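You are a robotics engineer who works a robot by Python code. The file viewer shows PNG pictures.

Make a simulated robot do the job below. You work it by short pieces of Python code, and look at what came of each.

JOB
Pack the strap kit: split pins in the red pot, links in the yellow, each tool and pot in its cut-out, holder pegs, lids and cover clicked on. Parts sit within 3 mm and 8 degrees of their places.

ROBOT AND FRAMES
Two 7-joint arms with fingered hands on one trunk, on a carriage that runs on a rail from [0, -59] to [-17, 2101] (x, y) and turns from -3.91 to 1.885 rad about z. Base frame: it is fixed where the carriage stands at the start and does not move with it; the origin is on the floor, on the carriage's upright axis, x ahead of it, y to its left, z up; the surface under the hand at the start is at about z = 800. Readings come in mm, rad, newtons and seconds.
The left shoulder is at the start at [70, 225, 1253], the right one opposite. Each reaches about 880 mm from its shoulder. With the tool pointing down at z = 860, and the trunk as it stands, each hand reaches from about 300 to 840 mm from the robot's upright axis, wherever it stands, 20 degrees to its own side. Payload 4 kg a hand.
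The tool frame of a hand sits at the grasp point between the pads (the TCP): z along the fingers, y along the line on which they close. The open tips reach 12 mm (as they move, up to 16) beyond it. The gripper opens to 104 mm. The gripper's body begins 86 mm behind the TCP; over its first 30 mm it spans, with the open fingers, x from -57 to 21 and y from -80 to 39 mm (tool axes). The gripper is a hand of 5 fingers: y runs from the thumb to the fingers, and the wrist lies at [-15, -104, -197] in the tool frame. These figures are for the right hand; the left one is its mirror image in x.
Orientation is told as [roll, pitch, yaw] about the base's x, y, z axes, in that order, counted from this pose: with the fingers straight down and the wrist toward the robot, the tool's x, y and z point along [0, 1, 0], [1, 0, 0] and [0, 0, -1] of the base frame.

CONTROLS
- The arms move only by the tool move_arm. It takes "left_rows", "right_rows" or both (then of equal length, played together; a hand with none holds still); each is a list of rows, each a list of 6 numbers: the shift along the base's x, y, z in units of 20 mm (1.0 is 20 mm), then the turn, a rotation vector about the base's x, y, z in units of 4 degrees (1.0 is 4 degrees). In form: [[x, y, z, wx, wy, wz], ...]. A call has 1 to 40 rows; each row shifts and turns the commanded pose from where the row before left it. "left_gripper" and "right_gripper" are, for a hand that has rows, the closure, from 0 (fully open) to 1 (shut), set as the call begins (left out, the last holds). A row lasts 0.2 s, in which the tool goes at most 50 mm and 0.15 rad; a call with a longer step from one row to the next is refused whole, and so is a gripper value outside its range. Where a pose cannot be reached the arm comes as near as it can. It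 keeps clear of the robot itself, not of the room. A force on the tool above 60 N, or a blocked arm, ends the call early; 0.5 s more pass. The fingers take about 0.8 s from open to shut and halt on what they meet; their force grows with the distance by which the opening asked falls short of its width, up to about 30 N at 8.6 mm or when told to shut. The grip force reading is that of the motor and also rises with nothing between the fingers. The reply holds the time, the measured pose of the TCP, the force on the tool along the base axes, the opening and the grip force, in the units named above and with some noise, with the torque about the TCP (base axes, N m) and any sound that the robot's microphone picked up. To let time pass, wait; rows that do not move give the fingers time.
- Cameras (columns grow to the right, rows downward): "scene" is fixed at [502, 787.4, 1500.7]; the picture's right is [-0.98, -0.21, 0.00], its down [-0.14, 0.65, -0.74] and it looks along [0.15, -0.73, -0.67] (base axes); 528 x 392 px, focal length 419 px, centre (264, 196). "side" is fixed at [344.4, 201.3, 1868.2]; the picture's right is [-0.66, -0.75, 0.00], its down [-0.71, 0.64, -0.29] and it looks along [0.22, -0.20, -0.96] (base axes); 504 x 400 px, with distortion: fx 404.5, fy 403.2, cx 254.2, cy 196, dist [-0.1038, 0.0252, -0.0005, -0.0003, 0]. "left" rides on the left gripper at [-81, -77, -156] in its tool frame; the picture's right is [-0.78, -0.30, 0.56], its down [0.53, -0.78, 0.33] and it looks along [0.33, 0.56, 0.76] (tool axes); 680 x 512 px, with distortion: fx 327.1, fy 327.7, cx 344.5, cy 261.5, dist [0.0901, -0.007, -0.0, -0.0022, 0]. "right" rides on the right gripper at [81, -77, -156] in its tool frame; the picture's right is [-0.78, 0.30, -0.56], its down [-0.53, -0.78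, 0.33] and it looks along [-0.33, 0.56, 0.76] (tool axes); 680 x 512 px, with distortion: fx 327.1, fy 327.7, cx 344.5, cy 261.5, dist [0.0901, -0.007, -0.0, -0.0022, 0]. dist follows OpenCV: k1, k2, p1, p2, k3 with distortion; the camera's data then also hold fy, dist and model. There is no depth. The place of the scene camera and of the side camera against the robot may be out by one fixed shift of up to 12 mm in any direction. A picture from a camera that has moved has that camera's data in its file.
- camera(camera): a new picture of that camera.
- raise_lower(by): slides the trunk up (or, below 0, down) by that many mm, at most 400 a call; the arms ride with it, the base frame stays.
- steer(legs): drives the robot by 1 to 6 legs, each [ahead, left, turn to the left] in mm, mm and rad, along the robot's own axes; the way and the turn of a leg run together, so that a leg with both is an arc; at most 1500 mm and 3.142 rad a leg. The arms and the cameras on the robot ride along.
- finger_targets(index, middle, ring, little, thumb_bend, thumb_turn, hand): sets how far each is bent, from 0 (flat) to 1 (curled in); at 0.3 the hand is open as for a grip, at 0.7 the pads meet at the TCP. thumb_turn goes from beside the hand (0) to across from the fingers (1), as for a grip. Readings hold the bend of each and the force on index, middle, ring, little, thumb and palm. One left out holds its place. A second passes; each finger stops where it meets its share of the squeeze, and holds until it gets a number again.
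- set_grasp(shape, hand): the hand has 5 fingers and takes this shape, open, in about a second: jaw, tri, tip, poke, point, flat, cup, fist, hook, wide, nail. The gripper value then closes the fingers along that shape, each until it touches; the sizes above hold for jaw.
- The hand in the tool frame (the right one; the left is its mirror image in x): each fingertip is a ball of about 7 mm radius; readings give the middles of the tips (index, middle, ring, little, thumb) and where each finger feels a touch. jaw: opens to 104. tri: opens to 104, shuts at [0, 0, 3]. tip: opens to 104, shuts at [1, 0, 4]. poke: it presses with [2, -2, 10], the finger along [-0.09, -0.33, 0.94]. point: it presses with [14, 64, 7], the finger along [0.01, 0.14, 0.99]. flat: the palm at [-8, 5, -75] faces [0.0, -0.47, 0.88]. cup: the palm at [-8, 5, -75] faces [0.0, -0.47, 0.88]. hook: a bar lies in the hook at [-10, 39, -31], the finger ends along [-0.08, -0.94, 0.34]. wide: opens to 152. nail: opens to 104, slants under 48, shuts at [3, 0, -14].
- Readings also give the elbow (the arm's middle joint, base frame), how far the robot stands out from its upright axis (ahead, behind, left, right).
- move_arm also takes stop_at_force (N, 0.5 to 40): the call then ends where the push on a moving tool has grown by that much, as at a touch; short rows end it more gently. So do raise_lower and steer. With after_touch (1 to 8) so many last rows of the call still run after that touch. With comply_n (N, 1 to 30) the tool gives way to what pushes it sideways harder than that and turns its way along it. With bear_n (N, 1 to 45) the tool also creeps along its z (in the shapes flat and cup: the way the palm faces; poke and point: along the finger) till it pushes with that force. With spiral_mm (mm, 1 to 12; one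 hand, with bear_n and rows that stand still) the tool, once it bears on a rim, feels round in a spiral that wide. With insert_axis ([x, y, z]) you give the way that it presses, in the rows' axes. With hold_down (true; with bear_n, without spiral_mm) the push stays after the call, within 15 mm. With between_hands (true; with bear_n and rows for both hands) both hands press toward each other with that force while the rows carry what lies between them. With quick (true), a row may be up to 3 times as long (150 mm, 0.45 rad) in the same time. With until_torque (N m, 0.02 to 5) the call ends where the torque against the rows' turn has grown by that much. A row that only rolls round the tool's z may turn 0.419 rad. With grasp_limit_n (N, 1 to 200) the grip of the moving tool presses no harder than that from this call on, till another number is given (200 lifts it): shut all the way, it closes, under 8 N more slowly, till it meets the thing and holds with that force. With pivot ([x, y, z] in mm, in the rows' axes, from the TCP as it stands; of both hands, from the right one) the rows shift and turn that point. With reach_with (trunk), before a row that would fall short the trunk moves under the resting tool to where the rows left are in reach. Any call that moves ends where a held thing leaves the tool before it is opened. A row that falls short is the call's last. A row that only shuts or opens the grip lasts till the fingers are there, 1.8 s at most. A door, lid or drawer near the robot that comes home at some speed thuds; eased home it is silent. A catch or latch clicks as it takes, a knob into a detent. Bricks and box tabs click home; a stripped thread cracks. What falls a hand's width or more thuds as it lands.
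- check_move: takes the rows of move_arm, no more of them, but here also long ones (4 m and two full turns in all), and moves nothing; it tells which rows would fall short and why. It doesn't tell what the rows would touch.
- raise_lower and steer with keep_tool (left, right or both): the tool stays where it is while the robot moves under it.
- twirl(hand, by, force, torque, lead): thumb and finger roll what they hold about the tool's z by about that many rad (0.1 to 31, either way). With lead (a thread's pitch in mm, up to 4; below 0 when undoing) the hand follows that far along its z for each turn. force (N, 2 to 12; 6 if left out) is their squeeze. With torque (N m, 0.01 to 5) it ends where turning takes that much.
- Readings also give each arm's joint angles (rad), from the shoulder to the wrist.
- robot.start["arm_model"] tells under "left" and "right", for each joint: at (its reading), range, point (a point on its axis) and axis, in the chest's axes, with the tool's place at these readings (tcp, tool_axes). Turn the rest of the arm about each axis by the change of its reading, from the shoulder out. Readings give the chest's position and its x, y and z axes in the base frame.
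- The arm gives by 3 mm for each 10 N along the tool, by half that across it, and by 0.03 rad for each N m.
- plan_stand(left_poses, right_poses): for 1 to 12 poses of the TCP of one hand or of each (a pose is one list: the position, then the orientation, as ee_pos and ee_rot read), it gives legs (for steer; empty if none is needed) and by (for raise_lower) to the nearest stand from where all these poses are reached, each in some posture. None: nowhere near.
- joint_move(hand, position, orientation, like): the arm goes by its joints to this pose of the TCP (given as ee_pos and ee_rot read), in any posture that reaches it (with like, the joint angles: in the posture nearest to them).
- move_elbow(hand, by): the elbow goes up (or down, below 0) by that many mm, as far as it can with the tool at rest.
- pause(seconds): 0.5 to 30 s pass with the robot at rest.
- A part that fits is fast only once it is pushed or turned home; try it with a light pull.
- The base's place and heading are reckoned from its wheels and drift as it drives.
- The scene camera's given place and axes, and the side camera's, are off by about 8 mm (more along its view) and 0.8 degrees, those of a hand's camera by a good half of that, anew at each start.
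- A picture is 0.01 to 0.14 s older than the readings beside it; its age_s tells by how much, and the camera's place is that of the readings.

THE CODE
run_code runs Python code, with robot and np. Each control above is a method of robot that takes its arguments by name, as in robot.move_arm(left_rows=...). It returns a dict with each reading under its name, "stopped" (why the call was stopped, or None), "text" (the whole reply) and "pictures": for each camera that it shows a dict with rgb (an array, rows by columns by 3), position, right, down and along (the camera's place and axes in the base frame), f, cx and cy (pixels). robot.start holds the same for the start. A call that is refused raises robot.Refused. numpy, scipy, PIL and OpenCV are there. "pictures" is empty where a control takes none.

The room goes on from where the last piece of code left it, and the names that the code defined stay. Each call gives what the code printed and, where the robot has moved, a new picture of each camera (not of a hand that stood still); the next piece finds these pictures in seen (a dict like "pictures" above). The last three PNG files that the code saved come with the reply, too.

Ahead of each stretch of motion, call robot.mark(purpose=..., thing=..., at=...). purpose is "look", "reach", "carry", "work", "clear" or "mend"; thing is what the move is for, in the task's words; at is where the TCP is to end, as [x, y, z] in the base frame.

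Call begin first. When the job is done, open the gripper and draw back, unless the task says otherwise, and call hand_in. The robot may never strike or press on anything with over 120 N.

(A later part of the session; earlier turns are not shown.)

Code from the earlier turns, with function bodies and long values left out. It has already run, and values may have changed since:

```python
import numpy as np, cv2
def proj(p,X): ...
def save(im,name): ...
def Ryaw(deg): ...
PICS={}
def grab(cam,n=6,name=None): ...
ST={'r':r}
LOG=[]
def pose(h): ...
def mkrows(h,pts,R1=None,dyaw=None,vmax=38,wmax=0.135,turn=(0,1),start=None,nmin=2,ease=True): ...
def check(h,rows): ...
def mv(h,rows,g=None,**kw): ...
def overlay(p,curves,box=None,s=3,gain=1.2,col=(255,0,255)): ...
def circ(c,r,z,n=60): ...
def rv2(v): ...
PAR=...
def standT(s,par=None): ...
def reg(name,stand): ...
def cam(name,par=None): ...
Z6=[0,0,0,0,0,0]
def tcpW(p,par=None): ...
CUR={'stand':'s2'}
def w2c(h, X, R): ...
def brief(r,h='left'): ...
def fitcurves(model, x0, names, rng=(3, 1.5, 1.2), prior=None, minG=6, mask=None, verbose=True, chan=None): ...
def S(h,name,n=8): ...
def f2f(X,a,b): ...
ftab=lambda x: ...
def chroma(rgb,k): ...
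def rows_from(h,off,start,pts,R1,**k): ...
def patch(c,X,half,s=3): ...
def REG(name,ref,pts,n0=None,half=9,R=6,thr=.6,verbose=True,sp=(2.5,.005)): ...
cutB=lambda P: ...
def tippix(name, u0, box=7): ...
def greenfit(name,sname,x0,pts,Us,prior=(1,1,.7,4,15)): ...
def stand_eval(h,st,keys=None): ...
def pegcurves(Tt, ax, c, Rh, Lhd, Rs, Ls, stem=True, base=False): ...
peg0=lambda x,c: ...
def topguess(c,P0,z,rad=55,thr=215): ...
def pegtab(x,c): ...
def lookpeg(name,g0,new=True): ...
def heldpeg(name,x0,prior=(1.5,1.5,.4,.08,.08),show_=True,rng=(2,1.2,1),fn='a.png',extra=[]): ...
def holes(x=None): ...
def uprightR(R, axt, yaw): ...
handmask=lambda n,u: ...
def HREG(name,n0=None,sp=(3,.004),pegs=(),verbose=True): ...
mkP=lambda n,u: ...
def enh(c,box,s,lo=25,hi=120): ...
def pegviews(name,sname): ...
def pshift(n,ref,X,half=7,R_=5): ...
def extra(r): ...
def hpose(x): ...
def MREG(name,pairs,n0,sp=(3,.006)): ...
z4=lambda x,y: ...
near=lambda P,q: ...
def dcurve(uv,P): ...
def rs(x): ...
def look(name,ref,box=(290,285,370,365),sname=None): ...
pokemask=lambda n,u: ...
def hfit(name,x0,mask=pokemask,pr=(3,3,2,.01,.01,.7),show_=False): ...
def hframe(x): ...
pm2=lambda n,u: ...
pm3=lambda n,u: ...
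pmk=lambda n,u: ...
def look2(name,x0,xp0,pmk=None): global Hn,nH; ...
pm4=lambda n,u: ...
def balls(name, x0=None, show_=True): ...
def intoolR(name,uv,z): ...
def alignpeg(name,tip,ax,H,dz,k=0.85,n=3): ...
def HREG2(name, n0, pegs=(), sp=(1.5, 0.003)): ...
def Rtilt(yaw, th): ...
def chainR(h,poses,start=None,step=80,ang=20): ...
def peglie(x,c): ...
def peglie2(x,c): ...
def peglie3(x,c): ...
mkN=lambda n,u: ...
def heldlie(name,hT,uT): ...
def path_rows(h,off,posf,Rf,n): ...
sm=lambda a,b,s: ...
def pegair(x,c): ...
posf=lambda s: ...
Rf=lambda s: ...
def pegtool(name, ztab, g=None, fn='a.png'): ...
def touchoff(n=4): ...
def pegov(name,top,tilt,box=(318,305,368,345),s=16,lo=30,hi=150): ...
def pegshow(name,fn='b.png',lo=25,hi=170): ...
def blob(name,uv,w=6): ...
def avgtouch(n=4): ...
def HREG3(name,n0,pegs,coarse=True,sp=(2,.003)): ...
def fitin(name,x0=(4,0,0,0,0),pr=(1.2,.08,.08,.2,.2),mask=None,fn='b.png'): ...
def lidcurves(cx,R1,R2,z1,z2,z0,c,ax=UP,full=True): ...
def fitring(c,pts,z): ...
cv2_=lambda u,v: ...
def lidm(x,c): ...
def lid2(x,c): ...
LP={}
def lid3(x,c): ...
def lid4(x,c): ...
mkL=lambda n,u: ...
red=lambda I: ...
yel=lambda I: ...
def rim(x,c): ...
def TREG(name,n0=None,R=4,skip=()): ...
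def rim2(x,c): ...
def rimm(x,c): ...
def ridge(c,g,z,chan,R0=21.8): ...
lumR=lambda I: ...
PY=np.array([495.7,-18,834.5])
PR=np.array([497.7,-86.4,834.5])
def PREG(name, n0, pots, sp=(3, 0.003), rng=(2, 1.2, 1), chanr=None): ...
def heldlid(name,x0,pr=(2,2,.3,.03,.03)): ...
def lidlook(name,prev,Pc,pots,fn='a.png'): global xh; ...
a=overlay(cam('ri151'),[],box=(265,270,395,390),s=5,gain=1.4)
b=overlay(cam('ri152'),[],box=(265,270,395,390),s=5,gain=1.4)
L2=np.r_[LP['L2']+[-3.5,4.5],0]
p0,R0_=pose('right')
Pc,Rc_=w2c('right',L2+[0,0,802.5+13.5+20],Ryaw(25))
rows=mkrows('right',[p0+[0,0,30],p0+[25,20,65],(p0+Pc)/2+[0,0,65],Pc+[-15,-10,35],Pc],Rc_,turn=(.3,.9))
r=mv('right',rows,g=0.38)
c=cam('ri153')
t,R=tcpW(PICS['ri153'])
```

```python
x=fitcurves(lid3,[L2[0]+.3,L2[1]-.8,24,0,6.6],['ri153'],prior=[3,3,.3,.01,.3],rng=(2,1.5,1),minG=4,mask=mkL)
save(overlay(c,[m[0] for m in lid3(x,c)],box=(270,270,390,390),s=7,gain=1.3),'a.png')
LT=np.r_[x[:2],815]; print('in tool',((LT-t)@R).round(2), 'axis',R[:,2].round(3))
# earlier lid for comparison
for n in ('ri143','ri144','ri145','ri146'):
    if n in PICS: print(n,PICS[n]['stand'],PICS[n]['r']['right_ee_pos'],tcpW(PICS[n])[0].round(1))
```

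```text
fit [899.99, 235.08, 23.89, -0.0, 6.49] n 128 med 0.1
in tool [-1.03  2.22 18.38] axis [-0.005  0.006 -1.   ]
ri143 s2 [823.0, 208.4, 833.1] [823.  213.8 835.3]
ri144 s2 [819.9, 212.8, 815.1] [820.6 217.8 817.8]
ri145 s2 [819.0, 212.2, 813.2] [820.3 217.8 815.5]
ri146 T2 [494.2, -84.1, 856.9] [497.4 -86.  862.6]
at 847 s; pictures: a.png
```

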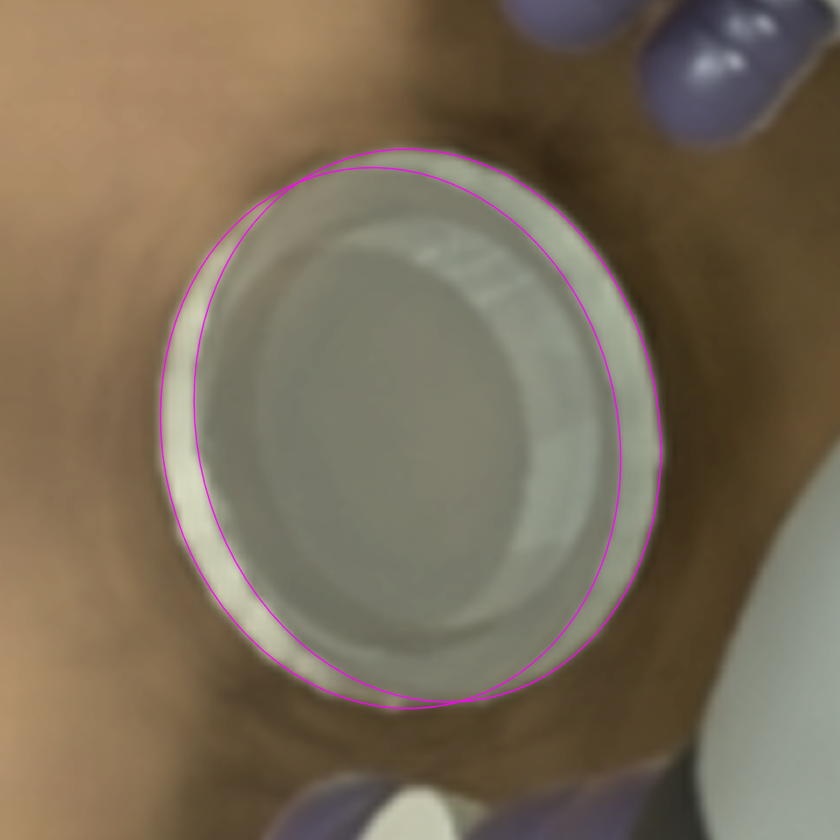

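```python
d=LT-R@np.array([.3,-.4,.7])-t; Rz,_=standT('s2'); d=d@Rz; print(d.round(2))
p0,_=pose('right')
robot.mark(purpose='reach',thing='second lid',at=[float(v) for v in p0+d])
rows=[[d[0]*.6/20,d[1]*.6/20,d[2]*.35/20,0,0,0],[d[0]*.4/20,d[1]*.4/20,d[2]*.35/20,0,0,0],[0,0,d[2]*.2/20,0,0,0],[0,0,d[2]*.1/20,0,0,0],Z6]
r=mv('right',[[float(v) for v in q] for q in rows],stop_at_force=2.2); brief(r,'right')
S('right','ri154',10); c=cam('ri154'); t,R=tcpW(PICS['ri154'])
x=fitcurves(lid3,x,['ri154'],prior=[3,3,.3,.01,.3],rng=(2,1.5,1),minG=4,mask=mkL)
LT=np.r_[x[:2],815]; print('in tool',((LT-t)@R).round(2))
save(overlay(c,[m[0] for m in lid3(x,c)],box=(260,240,420,430),s=5,gain=1.3),'a.png')
```

```text
[ 2.85e+00  1.00e-02 -1.77e+01]
848.0 stop None | pos [899.8, 230.3, 815.2] w 64.9 g 0.1 ff [0.0, 0.1, 0.1] dist 79.7 tips [8.9, 38.9, 4.0] [-0.5, -40.2, 2.7] F [0.1, -0.5, 0.2] touch None {}
fit [900.82, 235.31, 23.99, 0.0, 6.61] n 84 med 0.1
in tool [ 0.07 -0.16  3.  ]
at 848 s; pictures: scene, right, side, a.png
```

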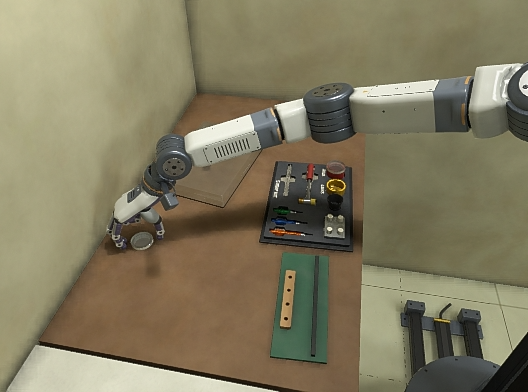

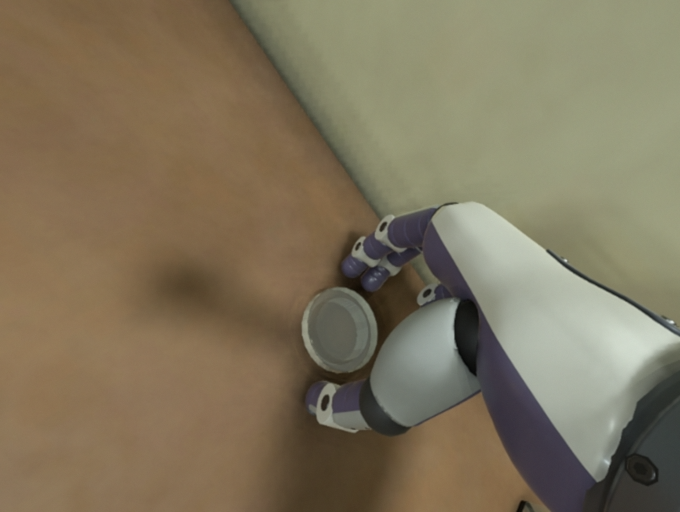

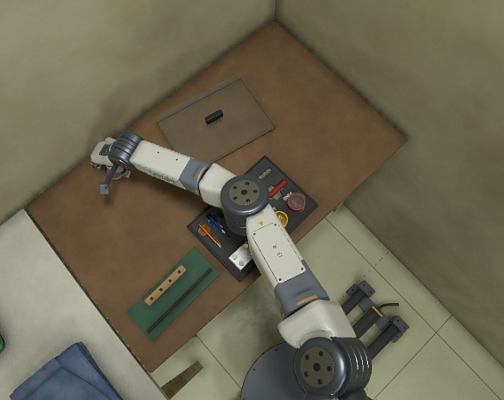

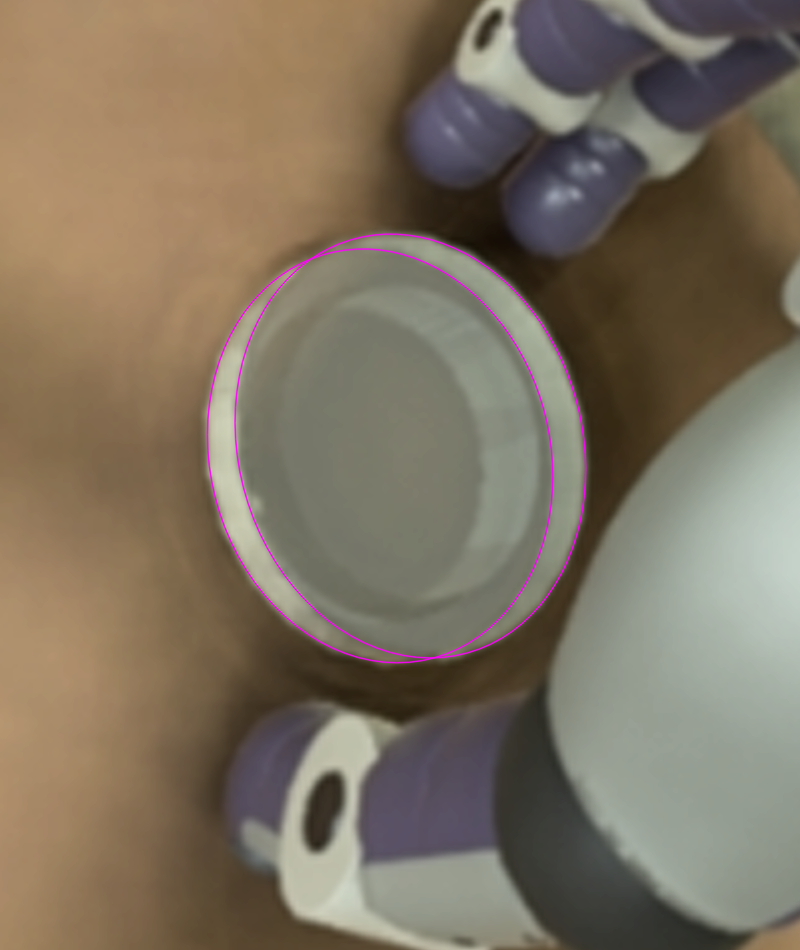

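```python
r=mv('right',[[0,0,-.07,0,0,0],[0,0,-.04,0,0,0],Z6],stop_at_force=2.2); brief(r,'right')
r=mv('right',[Z6,Z6,Z6],g=1,grasp_limit_n=10); brief(r,'right')
S('right','ri155',10); c=cam('ri155')
xh,cvl=heldlid('ri155',[0,0,.6,0,0],pr=(2,2,.5,.03,.03))
save(overlay(c,cvl,box=(260,240,420,430),s=5,gain=1.3),'a.png')
```

```text
848.8 stop None | pos [899.9, 230.3, 813.1] w 64.9 g 0.1 ff [0.0, 0.0, 0.0] dist 79.7 tips [8.9, 38.9, 4.0] [-0.5, -40.2, 2.7] F [-0.1, 0.3, -0.2] touch None {}
851.0 stop None | pos [899.9, 230.2, 813.1] w 39.0 g 10.3 ff [4.2, 5.3, 9.4] dist 57.4 tips [8.4, 26.2, 3.7] [0.1, -30.6, 3.0] F [0.19, 0.0, 0.01] touch [[8.2, 21.1, 4.4], [-7.9, 20.0, 3.5], None, None, [1.3, -26.2, 2.8]] {}
fit [0.67, -1.24, 0.65, 0.0, 0.02] n 49 med 0.14
at 851 s; pictures: scene, right, side, a.png
```

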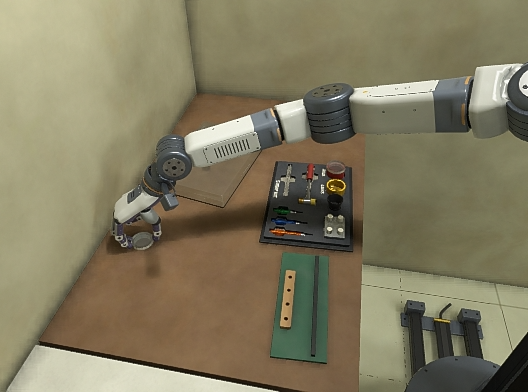

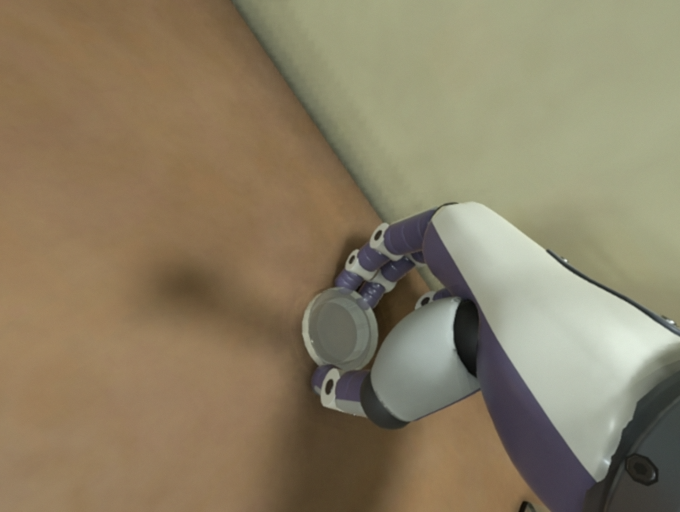

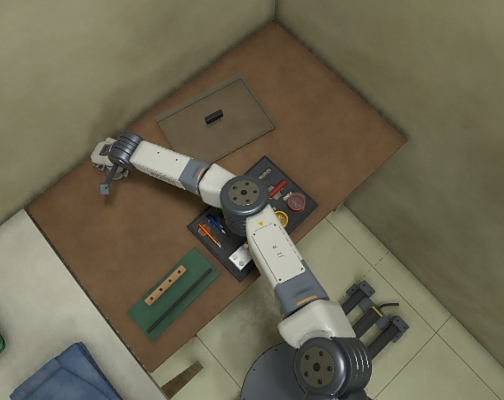

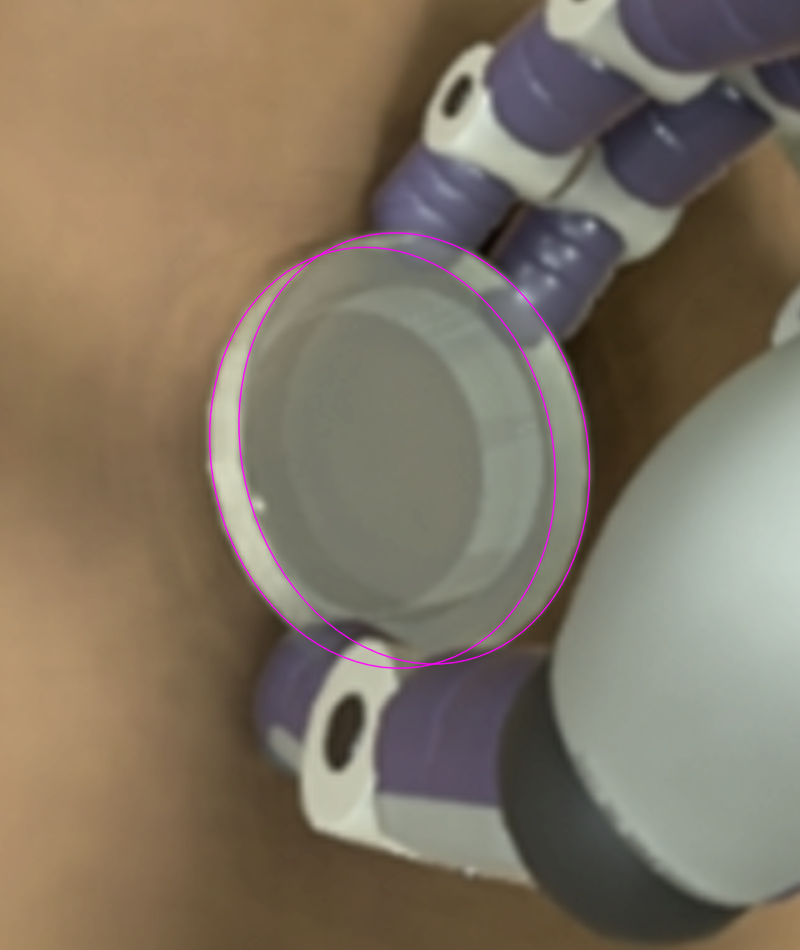

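```python
p0,_=pose('right')
Pc,Rc_=w2c('right',f2f(PY,'T2','s2')+[0,0,24],Ryaw(15)); print(Pc.round(1))
rows=mkrows('right',[p0+[0,0,25],p0+[-25,-12,60],(p0+Pc)/2+[0,0,65],Pc+[25,10,35],Pc+[0,0,4]],Rc_,turn=(.1,.6),vmax=34)
tx=check('right',rows); print(len(rows),tx)
if 'every row' in tx:
    robot.mark(purpose='carry',thing='lid for the yellow pot',at=[float(v) for v in Pc])
    r=mv('right',rows); brief(r,'right'); print(extra(r))
    CUR['stand']='T2'; print(PAR['n_ri146'],PAR['n_ri148'])
    S('right','ri156',12); PAR['n_ri156']=PAR['n_ri146'].copy(); c=cam('ri156')
    save(overlay(c,[circ(P_,R_,834.5) for R_ in (23.3,20.3) for P_ in (PY,PR)]+[circ(PR,24,841)],box=(220,230,420,460),s=4,gain=1.4),'a.png')
```

```text
[491.3 -19.4 857.6]
17 every row is in reach
right fingertips at the last pose, as now bent (base frame): [[515.0, -5.0, 857.0], [518.0, -22.0, 857.0], [491.0, -45.0, 925.0], [494.0, -56.0, 931.0], [462.0, -28.0, 858.0]]
854.9 stop None | pos [491.7, -19.3, 862.0] w 38.7 g 10.2 ff [4.2, 5.1, 9.2] dist 57.4 tips [8.4, 26.2, 3.7] [0.1, -30.6, 3.0] F [-0.3, 0.3, 0.6] touch [[8.6, 20.7, 3.9], [-7.7, 19.5, 4.2], None, None, [0.6, -25.2, 2.9]] {}
[]
[-3.04337423e-01 -3.66882967e+00  5.32458487e+00  9.59212120e-05
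  2.33476014e-06  3.24097326e-04] [-1.86322931e+00 -4.22997592e+00  5.40955385e+00  1.86372081e-03
  1.23697830e-04 -1.10999318e-02]
at 855 s; pictures: scene, right, side, a.png
```

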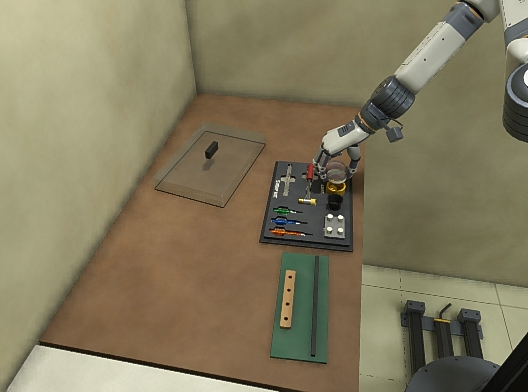

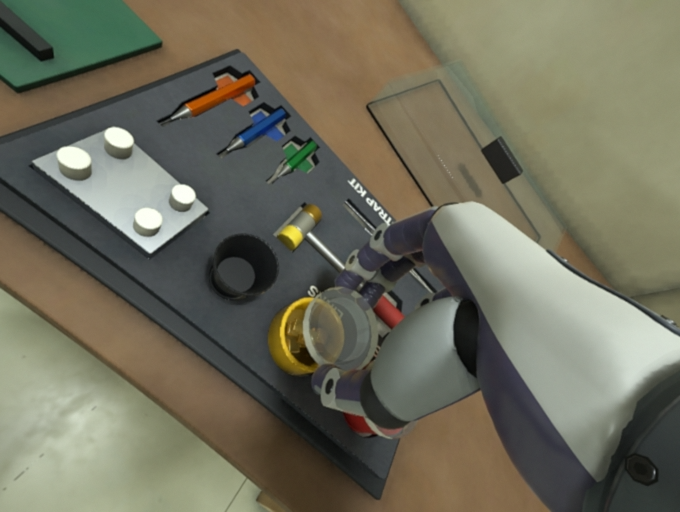

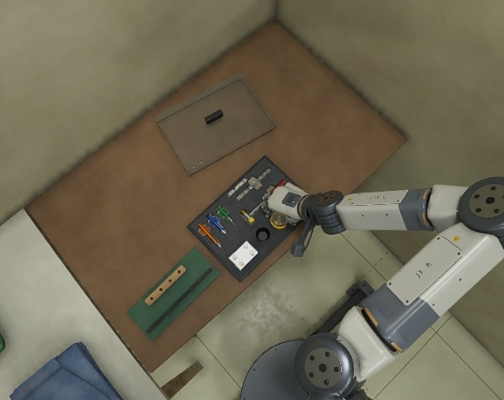

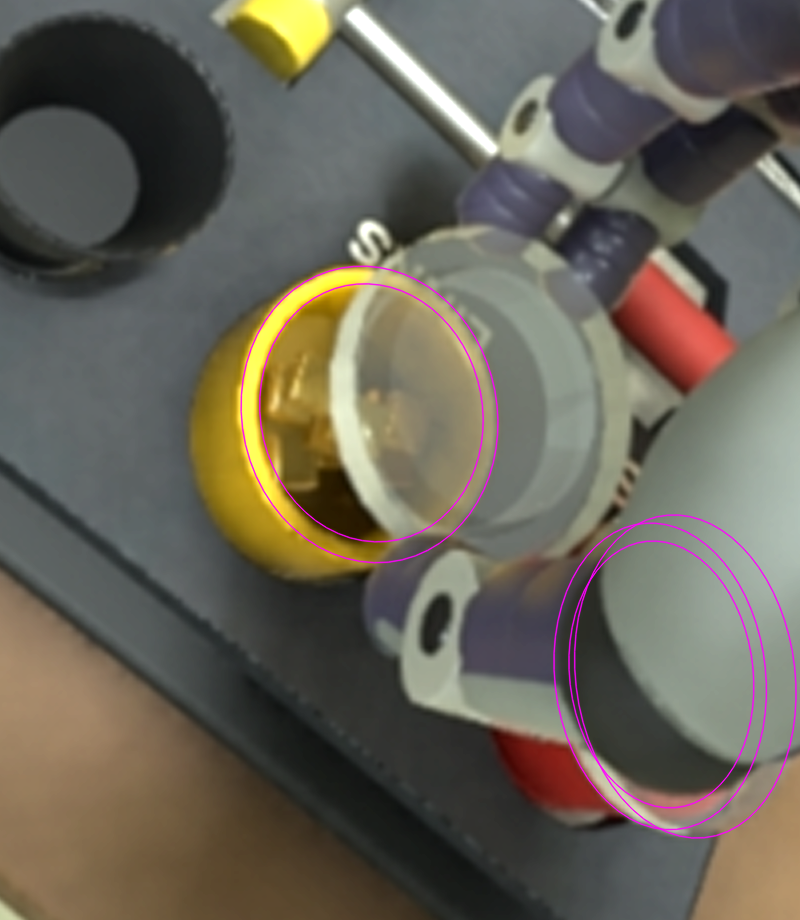

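```python
PREG('ri156',PAR['n_ri146'],[(PY,False)]); xh,cvl=heldlid('ri156',xh)
c=cam('ri156'); t,R=tcpW(PICS['ri156']); LT=t+R@xh[:3]; axl=R@rv2([xh[3],xh[4],0])@np.array([0,0,-1.]); print('lid-pot',(LT-PY).round(1),axl.round(3), t-np.array(ST['r']['right_ee_pos']))
save(overlay(c,cvl+[circ(PY,R_,834.5) for R_ in (23.3,20.3)],box=(260,270,395,390),s=7,gain=1.4),'a.png')
```

```text
fit [-0.21, -0.04, -0.66, -0.0, 0.0, 0.0] n 97 med 0.05
ri156 [-0.0938, -3.6269, 5.9852, 0.0001, -0.0, 0.0003]
fit [0.4, -1.14, 0.66, 0.01, 0.03] n 46 med 0.14
lid-pot [-0.8 -3.6 33.1] [ 0.01  -0.023  1.   ] [ 4.44364699 -2.43385108  6.26514211]
at 855 s; pictures: a.png
```

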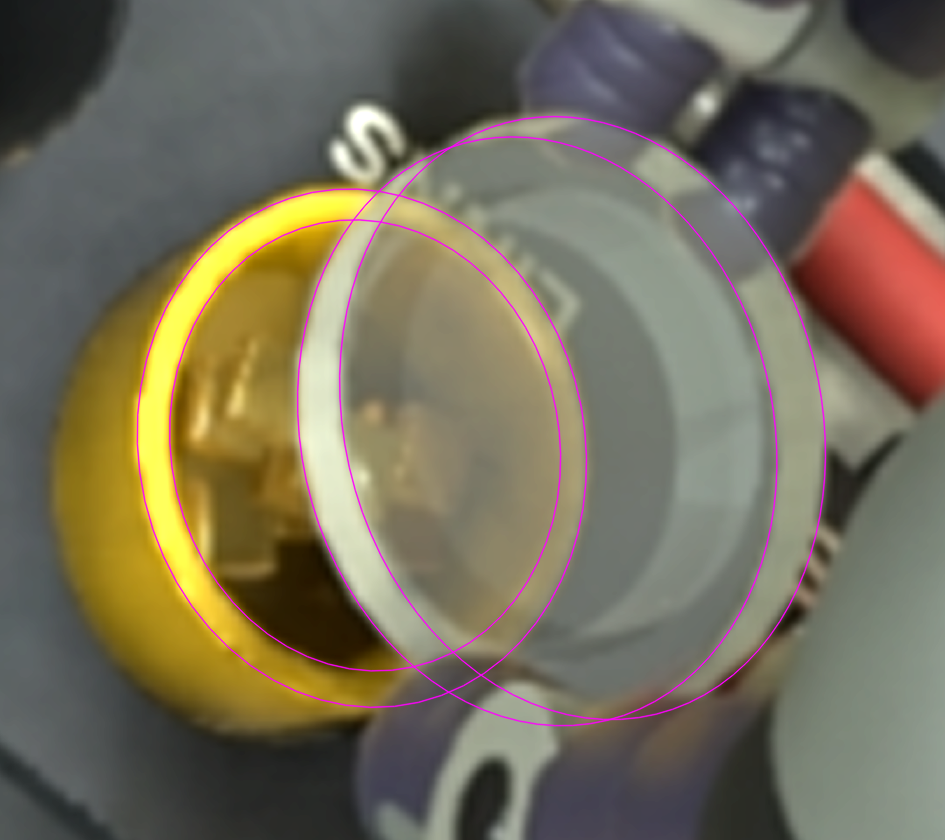

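```python
Rz,_=standT('T2'); d=np.array([.1,4.0,-16.])@Rz
rows=[[d[0]*.6/20,d[1]*.6/20,d[2]*.4/20,0,0,0],[d[0]*.4/20,d[1]*.4/20,d[2]*.35/20,0,0,0],[0,0,d[2]*.25/20,0,0,0],Z6]
r=mv('right',[[float(v) for v in q] for q in rows],stop_at_force=1.5); brief(r,'right')
e=lidlook('ri157','ri156',PY,[(PY,False)])
```

```text
856.0 stop None | pos [490.5, -15.0, 845.4] w 39.5 g 10.1 ff [3.9, 5.9, 9.8] dist 57.4 tips [8.4, 26.2, 3.7] [0.1, -30.6, 3.0] F [-0.4, 0.3, 0.9] touch [[8.2, 21.1, 4.0], [-6.8, 20.1, 3.8], None, None, [0.1, -25.0, 3.2]] {}
fit [-0.25, 0.23, 0.48, 0.0, 0.0, -0.0] n 78 med 0.1
ri157 [0.1594, -3.851, 5.5018, 0.0001, -0.0, 0.0003]
fit [0.51, -0.8, 0.65, 0.0, -0.01] n 47 med 0.24
lid-pot [-0.4  0.8 16.5] [-0.002  0.01   1.   ]
at 856 s; pictures: scene, right, side, a.png
```

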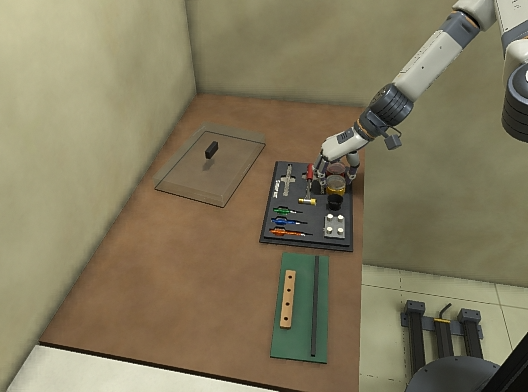

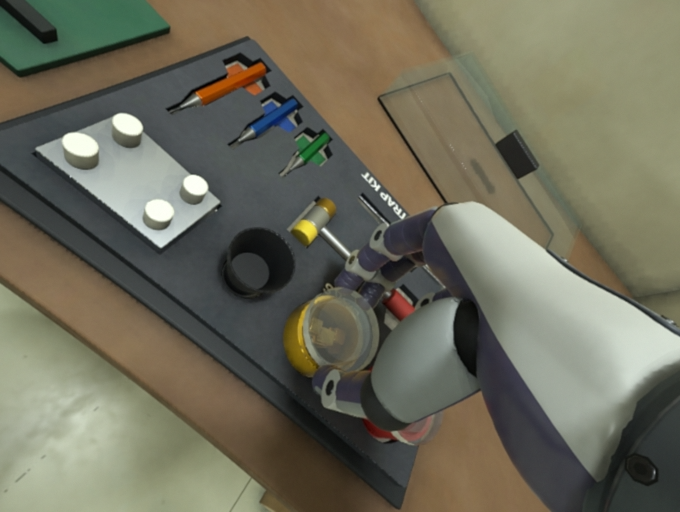

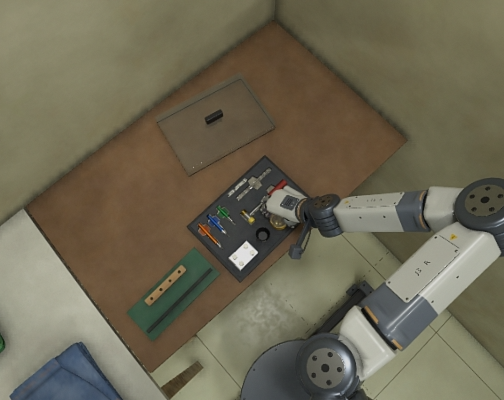

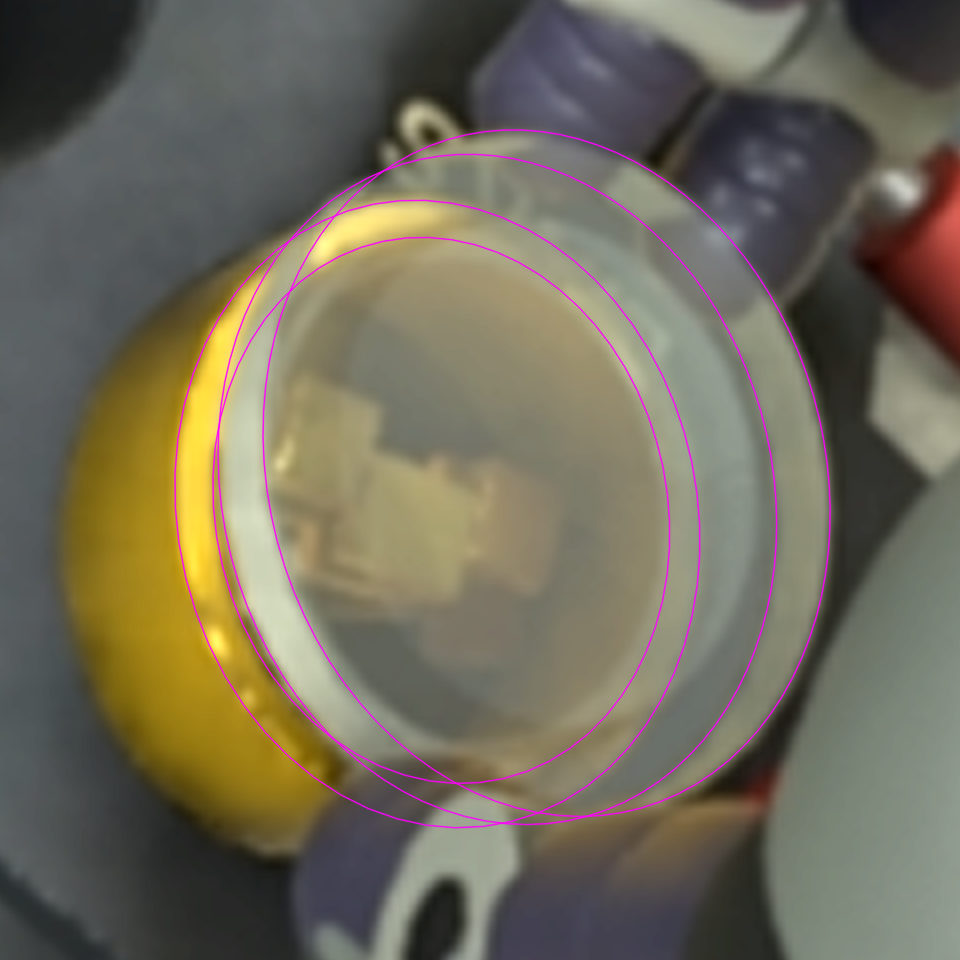

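```python
robot.mark(purpose='work',thing='lid of the yellow pot (press home)',at=[490.3,-15.2,837])
r=mv('right',[[-.005,-.01,-.06,0,0,0]]+[[0,0,-.06,0,0,0]]*6+[Z6],stop_at_force=1.5); brief(r,'right'); print(extra(r))
e=lidlook('ri158','ri157',PY,[(PY,True)])
```

```text
857.7 stop stopped in row 6 (right hand): the force on the tool changed by as much as was asked; the commanded pose now lies on the row's line, as far along as the tool got | pos [490.2, -15.8, 842.5] w 39.4 g 9.9 ff [4.0, 6.1, 9.9] dist 55.7 tips [9.5, 24.3, 3.8] [0.1, -30.6, 3.0] F [0.5, -0.7, 0.3] touch [[7.9, 21.2, 4.2], [-9.2, 20.0, 4.0], None, None, [0.1, -26.3, 3.2]] {'heard': 'snap'}
['heard: snap', "stopped in row 6 (right hand): the force on the tool changed by as much as was asked; the commanded pose now lies on the row's line, as far along as the tool got"]
fit [0.88, -1.17, -0.59, -0.0, -0.0, -0.0] n 27 med 0.15
ri158 [-0.7552, -2.7016, 6.0869, 0.0001, 0.0, 0.0003]
fit [0.28, -1.11, 0.65, 0.01, 0.01] n 47 med 0.07
lid-pot [-2.3  1.2 13.1] [ 0.006 -0.005  1.   ]
at 858 s; pictures: scene, right, side, a.png
```

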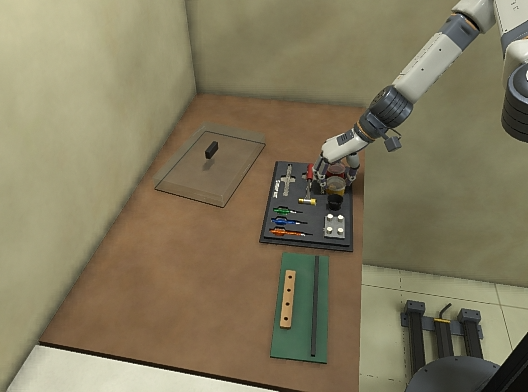

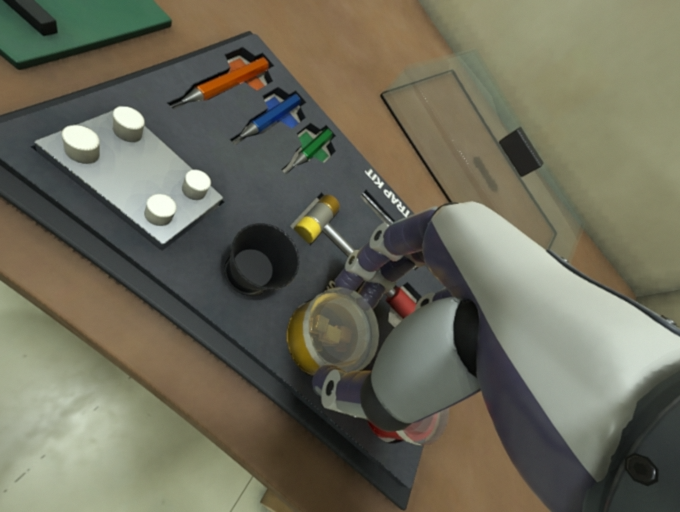

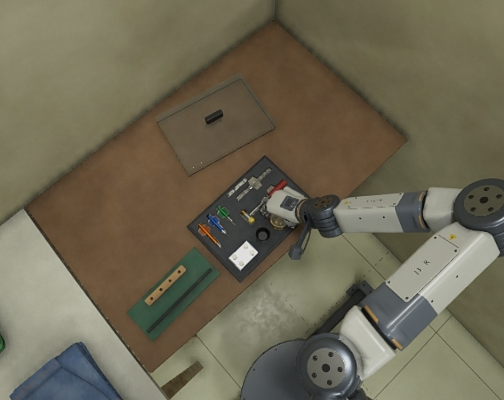

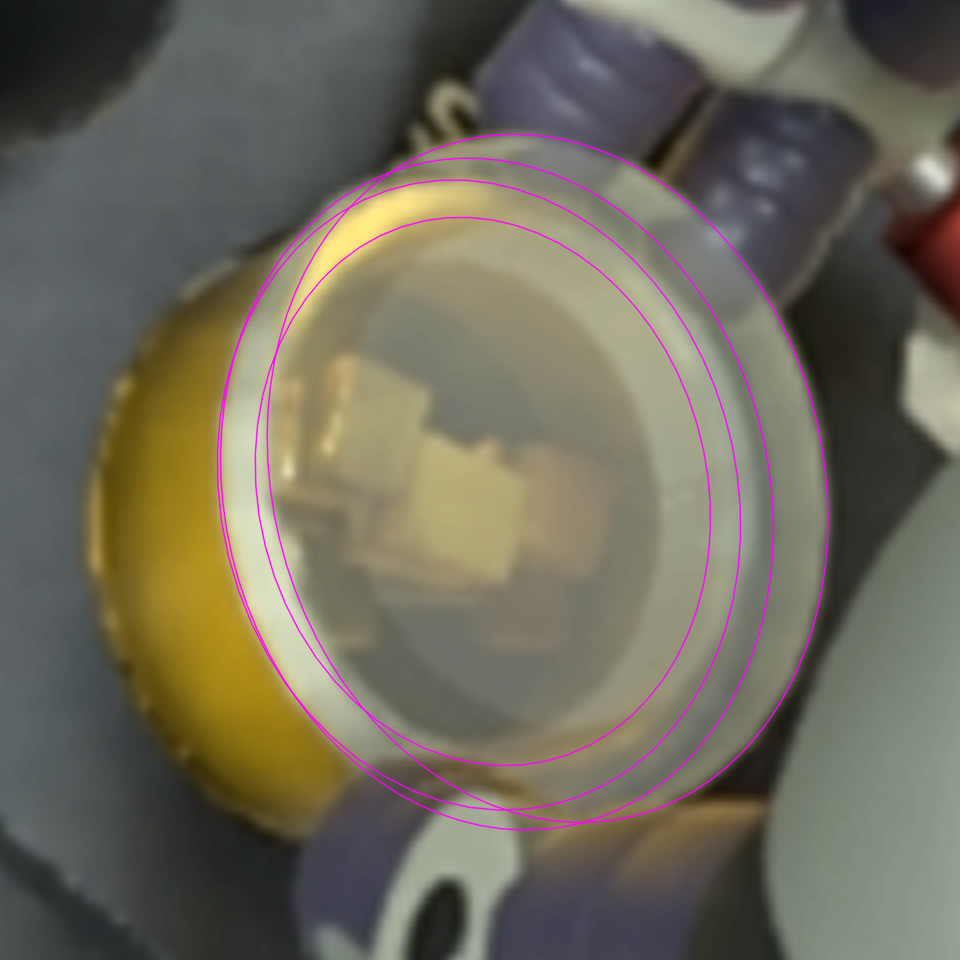

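```python
r=mv('right',[Z6]*7,bear_n=14); brief(r,'right'); print(extra(r))
S('right','ri159',10)
a=overlay(cam('ri151'),[],box=(265,270,395,390),s=5,gain=1.4); b=overlay(cam('ri159'),[],box=(265,270,395,390),s=5,gain=1.4)
save(np.hstack([a,b]),'a.png')
for l in LOG[-16:]: print(l['t'],l['right_ee_pos'],l.get('right_mean force',l['right_ft_force']),l.get('heard'))
```

```text
859.5 stop None | pos [491.1, -15.4, 838.7] w 40.0 g 10.6 ff [4.5, 7.3, 11.1] dist 55.7 tips [9.5, 24.3, 3.8] [0.1, -30.6, 3.0] F [0.17, -0.56, 11.03] touch [[7.5, 19.9, 3.7], [-6.7, 20.0, 2.9], None, None, [-0.1, -25.9, 2.6]] {}
[]
834.4 [495.0, -84.1, 846.8] [0.5, -0.3, -0.2] None
835.6 [494.8, -84.1, 844.6] [0.1, -0.7, -0.6] None
837.0 [495.9, -82.2, 839.9] [-0.1, -0.1, 1.64] snap
838.7 [493.8, -82.7, 839.0] [-0.05, -0.13, 11.07] None
839.5 [494.6, -83.4, 840.9] [-0.19, 0.4, 1.61] None
840.4 [495.2, -83.2, 843.1] [-0.11, 0.35, -0.33] None
841.2 [495.0, -82.1, 841.0] [0.1, 0.3, -0.3] None
842.9 [495.1, -82.2, 840.8] [-0.02, -0.06, 0.18] None
846.7 [895.8, 230.1, 830.3] [0.1, 0.6, 0.6] None
848.0 [899.8, 230.3, 815.2] [0.1, -0.5, 0.2] None
848.8 [899.9, 230.3, 813.1] [-0.1, 0.3, -0.2] None
851.0 [899.9, 230.2, 813.1] [0.19, 0.0, 0.01] None
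854.9 [491.7, -19.3, 862.0] [-0.3, 0.3, 0.6] None
856.0 [490.5, -15.0, 845.4] [-0.4, 0.3, 0.9] None
857.7 [490.2, -15.8, 842.5] [0.5, -0.7, 0.3] snap
859.5 [491.1, -15.4, 838.7] [0.17, -0.56, 11.03] None
at 859 s; pictures: scene, right, side, a.png
```

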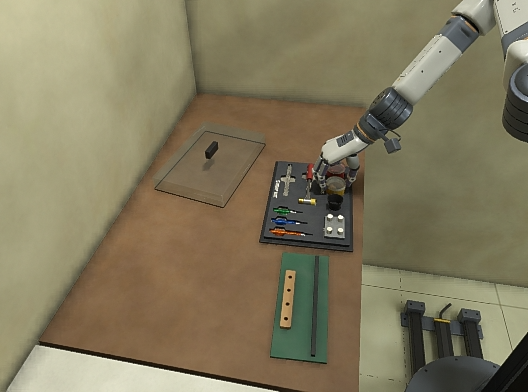

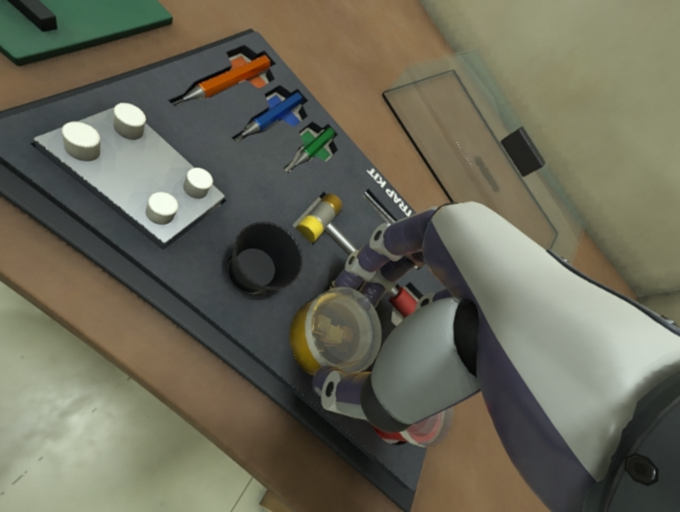

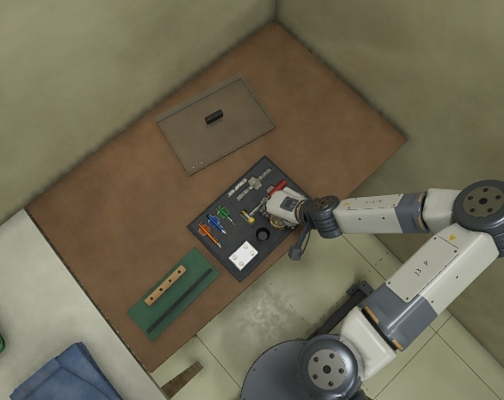

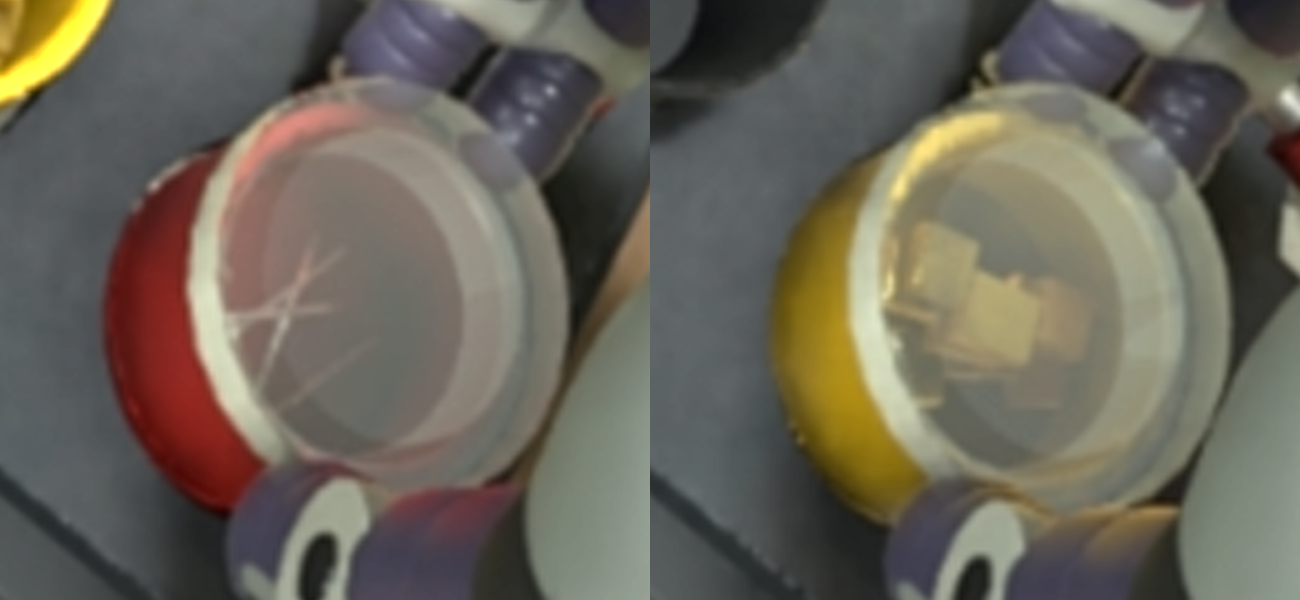

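```python
robot.mark(purpose='work',thing='lid of the yellow pot (light pull to check)',at=[491,-15.5,843.5])
r=mv('right',[[0,0,.22,0,0,0],[0,0,.17,0,0,0],[0,0,.12,0,0,0],Z6,Z6]); brief(r,'right'); print(extra(r))
S('right','ri160',10)
a=overlay(cam('ri159'),[],box=(265,270,395,390),s=5,gain=1.4); b=overlay(cam('ri160'),[],box=(265,270,395,390),s=5,gain=1.4)
save(np.hstack([a,b]),'a.png')
```

```text
860.5 stop None | pos [490.4, -16.5, 842.3] w 39.3 g 10.1 ff [4.3, 5.8, 9.9] dist 55.7 tips [9.5, 24.3, 3.8] [0.1, -30.6, 3.0] F [0.35, -0.18, -0.58] touch [[8.2, 21.5, 4.0], [-6.3, 20.7, 3.9], None, None, [1.5, -25.6, 3.6]] {}
[]
at 861 s; pictures: scene, right, side, a.png
```

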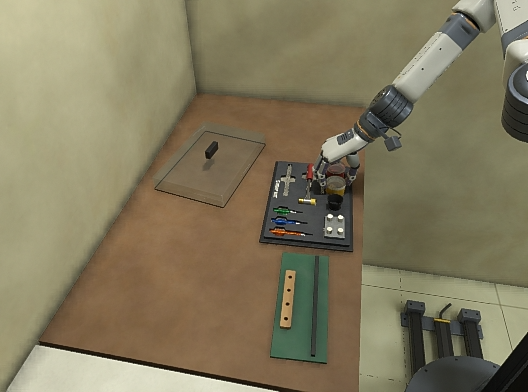

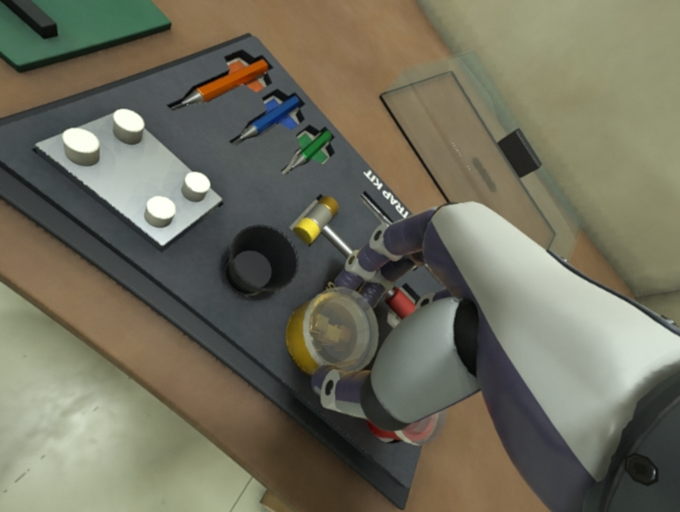

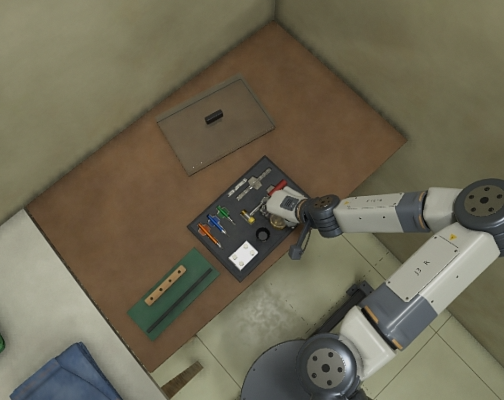

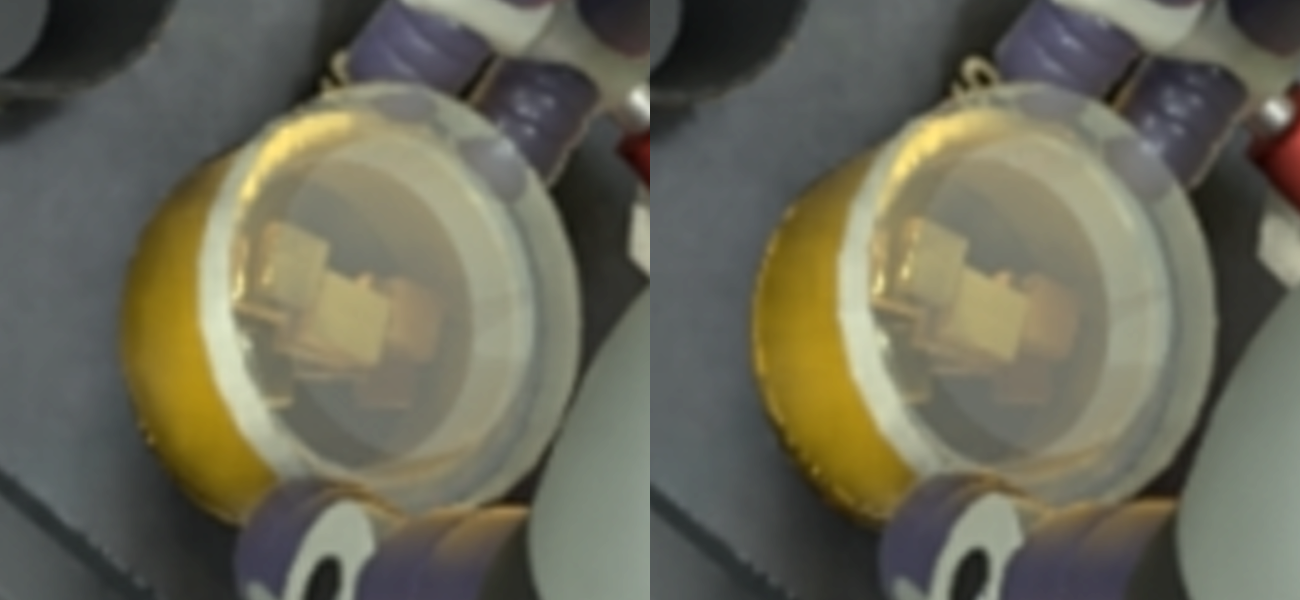

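```python
robot.mark(purpose='clear',thing='yellow pot with its lid',at=[490.6,-16,840])
r=mv('right',[[0,0,-.08,0,0,0],[0,0,-.08,0,0,0],Z6],stop_at_force=1.5); brief(r,'right')
r=mv('right',[Z6,Z6,Z6],g=0.42); brief(r,'right'); print(extra(r))
S('right','ri161',12)
grab('scene',20,'sc46'); reg('sc46','s2'); grab('side',20,'si26'); reg('si26','s2')
save(overlay(cam('sc46'),[],box=(140,110,370,260),s=5,gain=1.3),'a.png')
save(overlay(cam('si26'),[],box=(140,60,340,290),s=4.5,gain=1.4),'b.png')
save(overlay(cam('ri161'),[],box=(360,20,640,300),s=3.6,gain=1.3),'c.png')
```

```text
861.8 stop stopped in row 3 (right hand): the force on the tool changed by as much as was asked; the commanded pose now lies on the row's line, as far along as the tool got | pos [492.2, -15.0, 840.2] w 39.3 g 10.2 ff [4.4, 6.1, 9.9] dist 55.7 tips [9.5, 24.3, 3.8] [0.1, -30.6, 3.0] F [0.5, -0.3, 0.9] touch [[7.8, 21.1, 4.7], [-6.8, 19.5, 4.4], None, None, [0.6, -25.5, 2.8]] {}
863.5 stop None | pos [492.3, -15.0, 840.0] w 60.3 g 0.0 ff [0.1, 0.0, 0.0] dist 76.2 tips [9.1, 37.2, 3.8] [-0.5, -38.4, 2.7] F [-0.02, -0.1, 0.21] touch None {}
[]
at 864 s; pictures: scene, right, side, a.png, b.png, c.png
```

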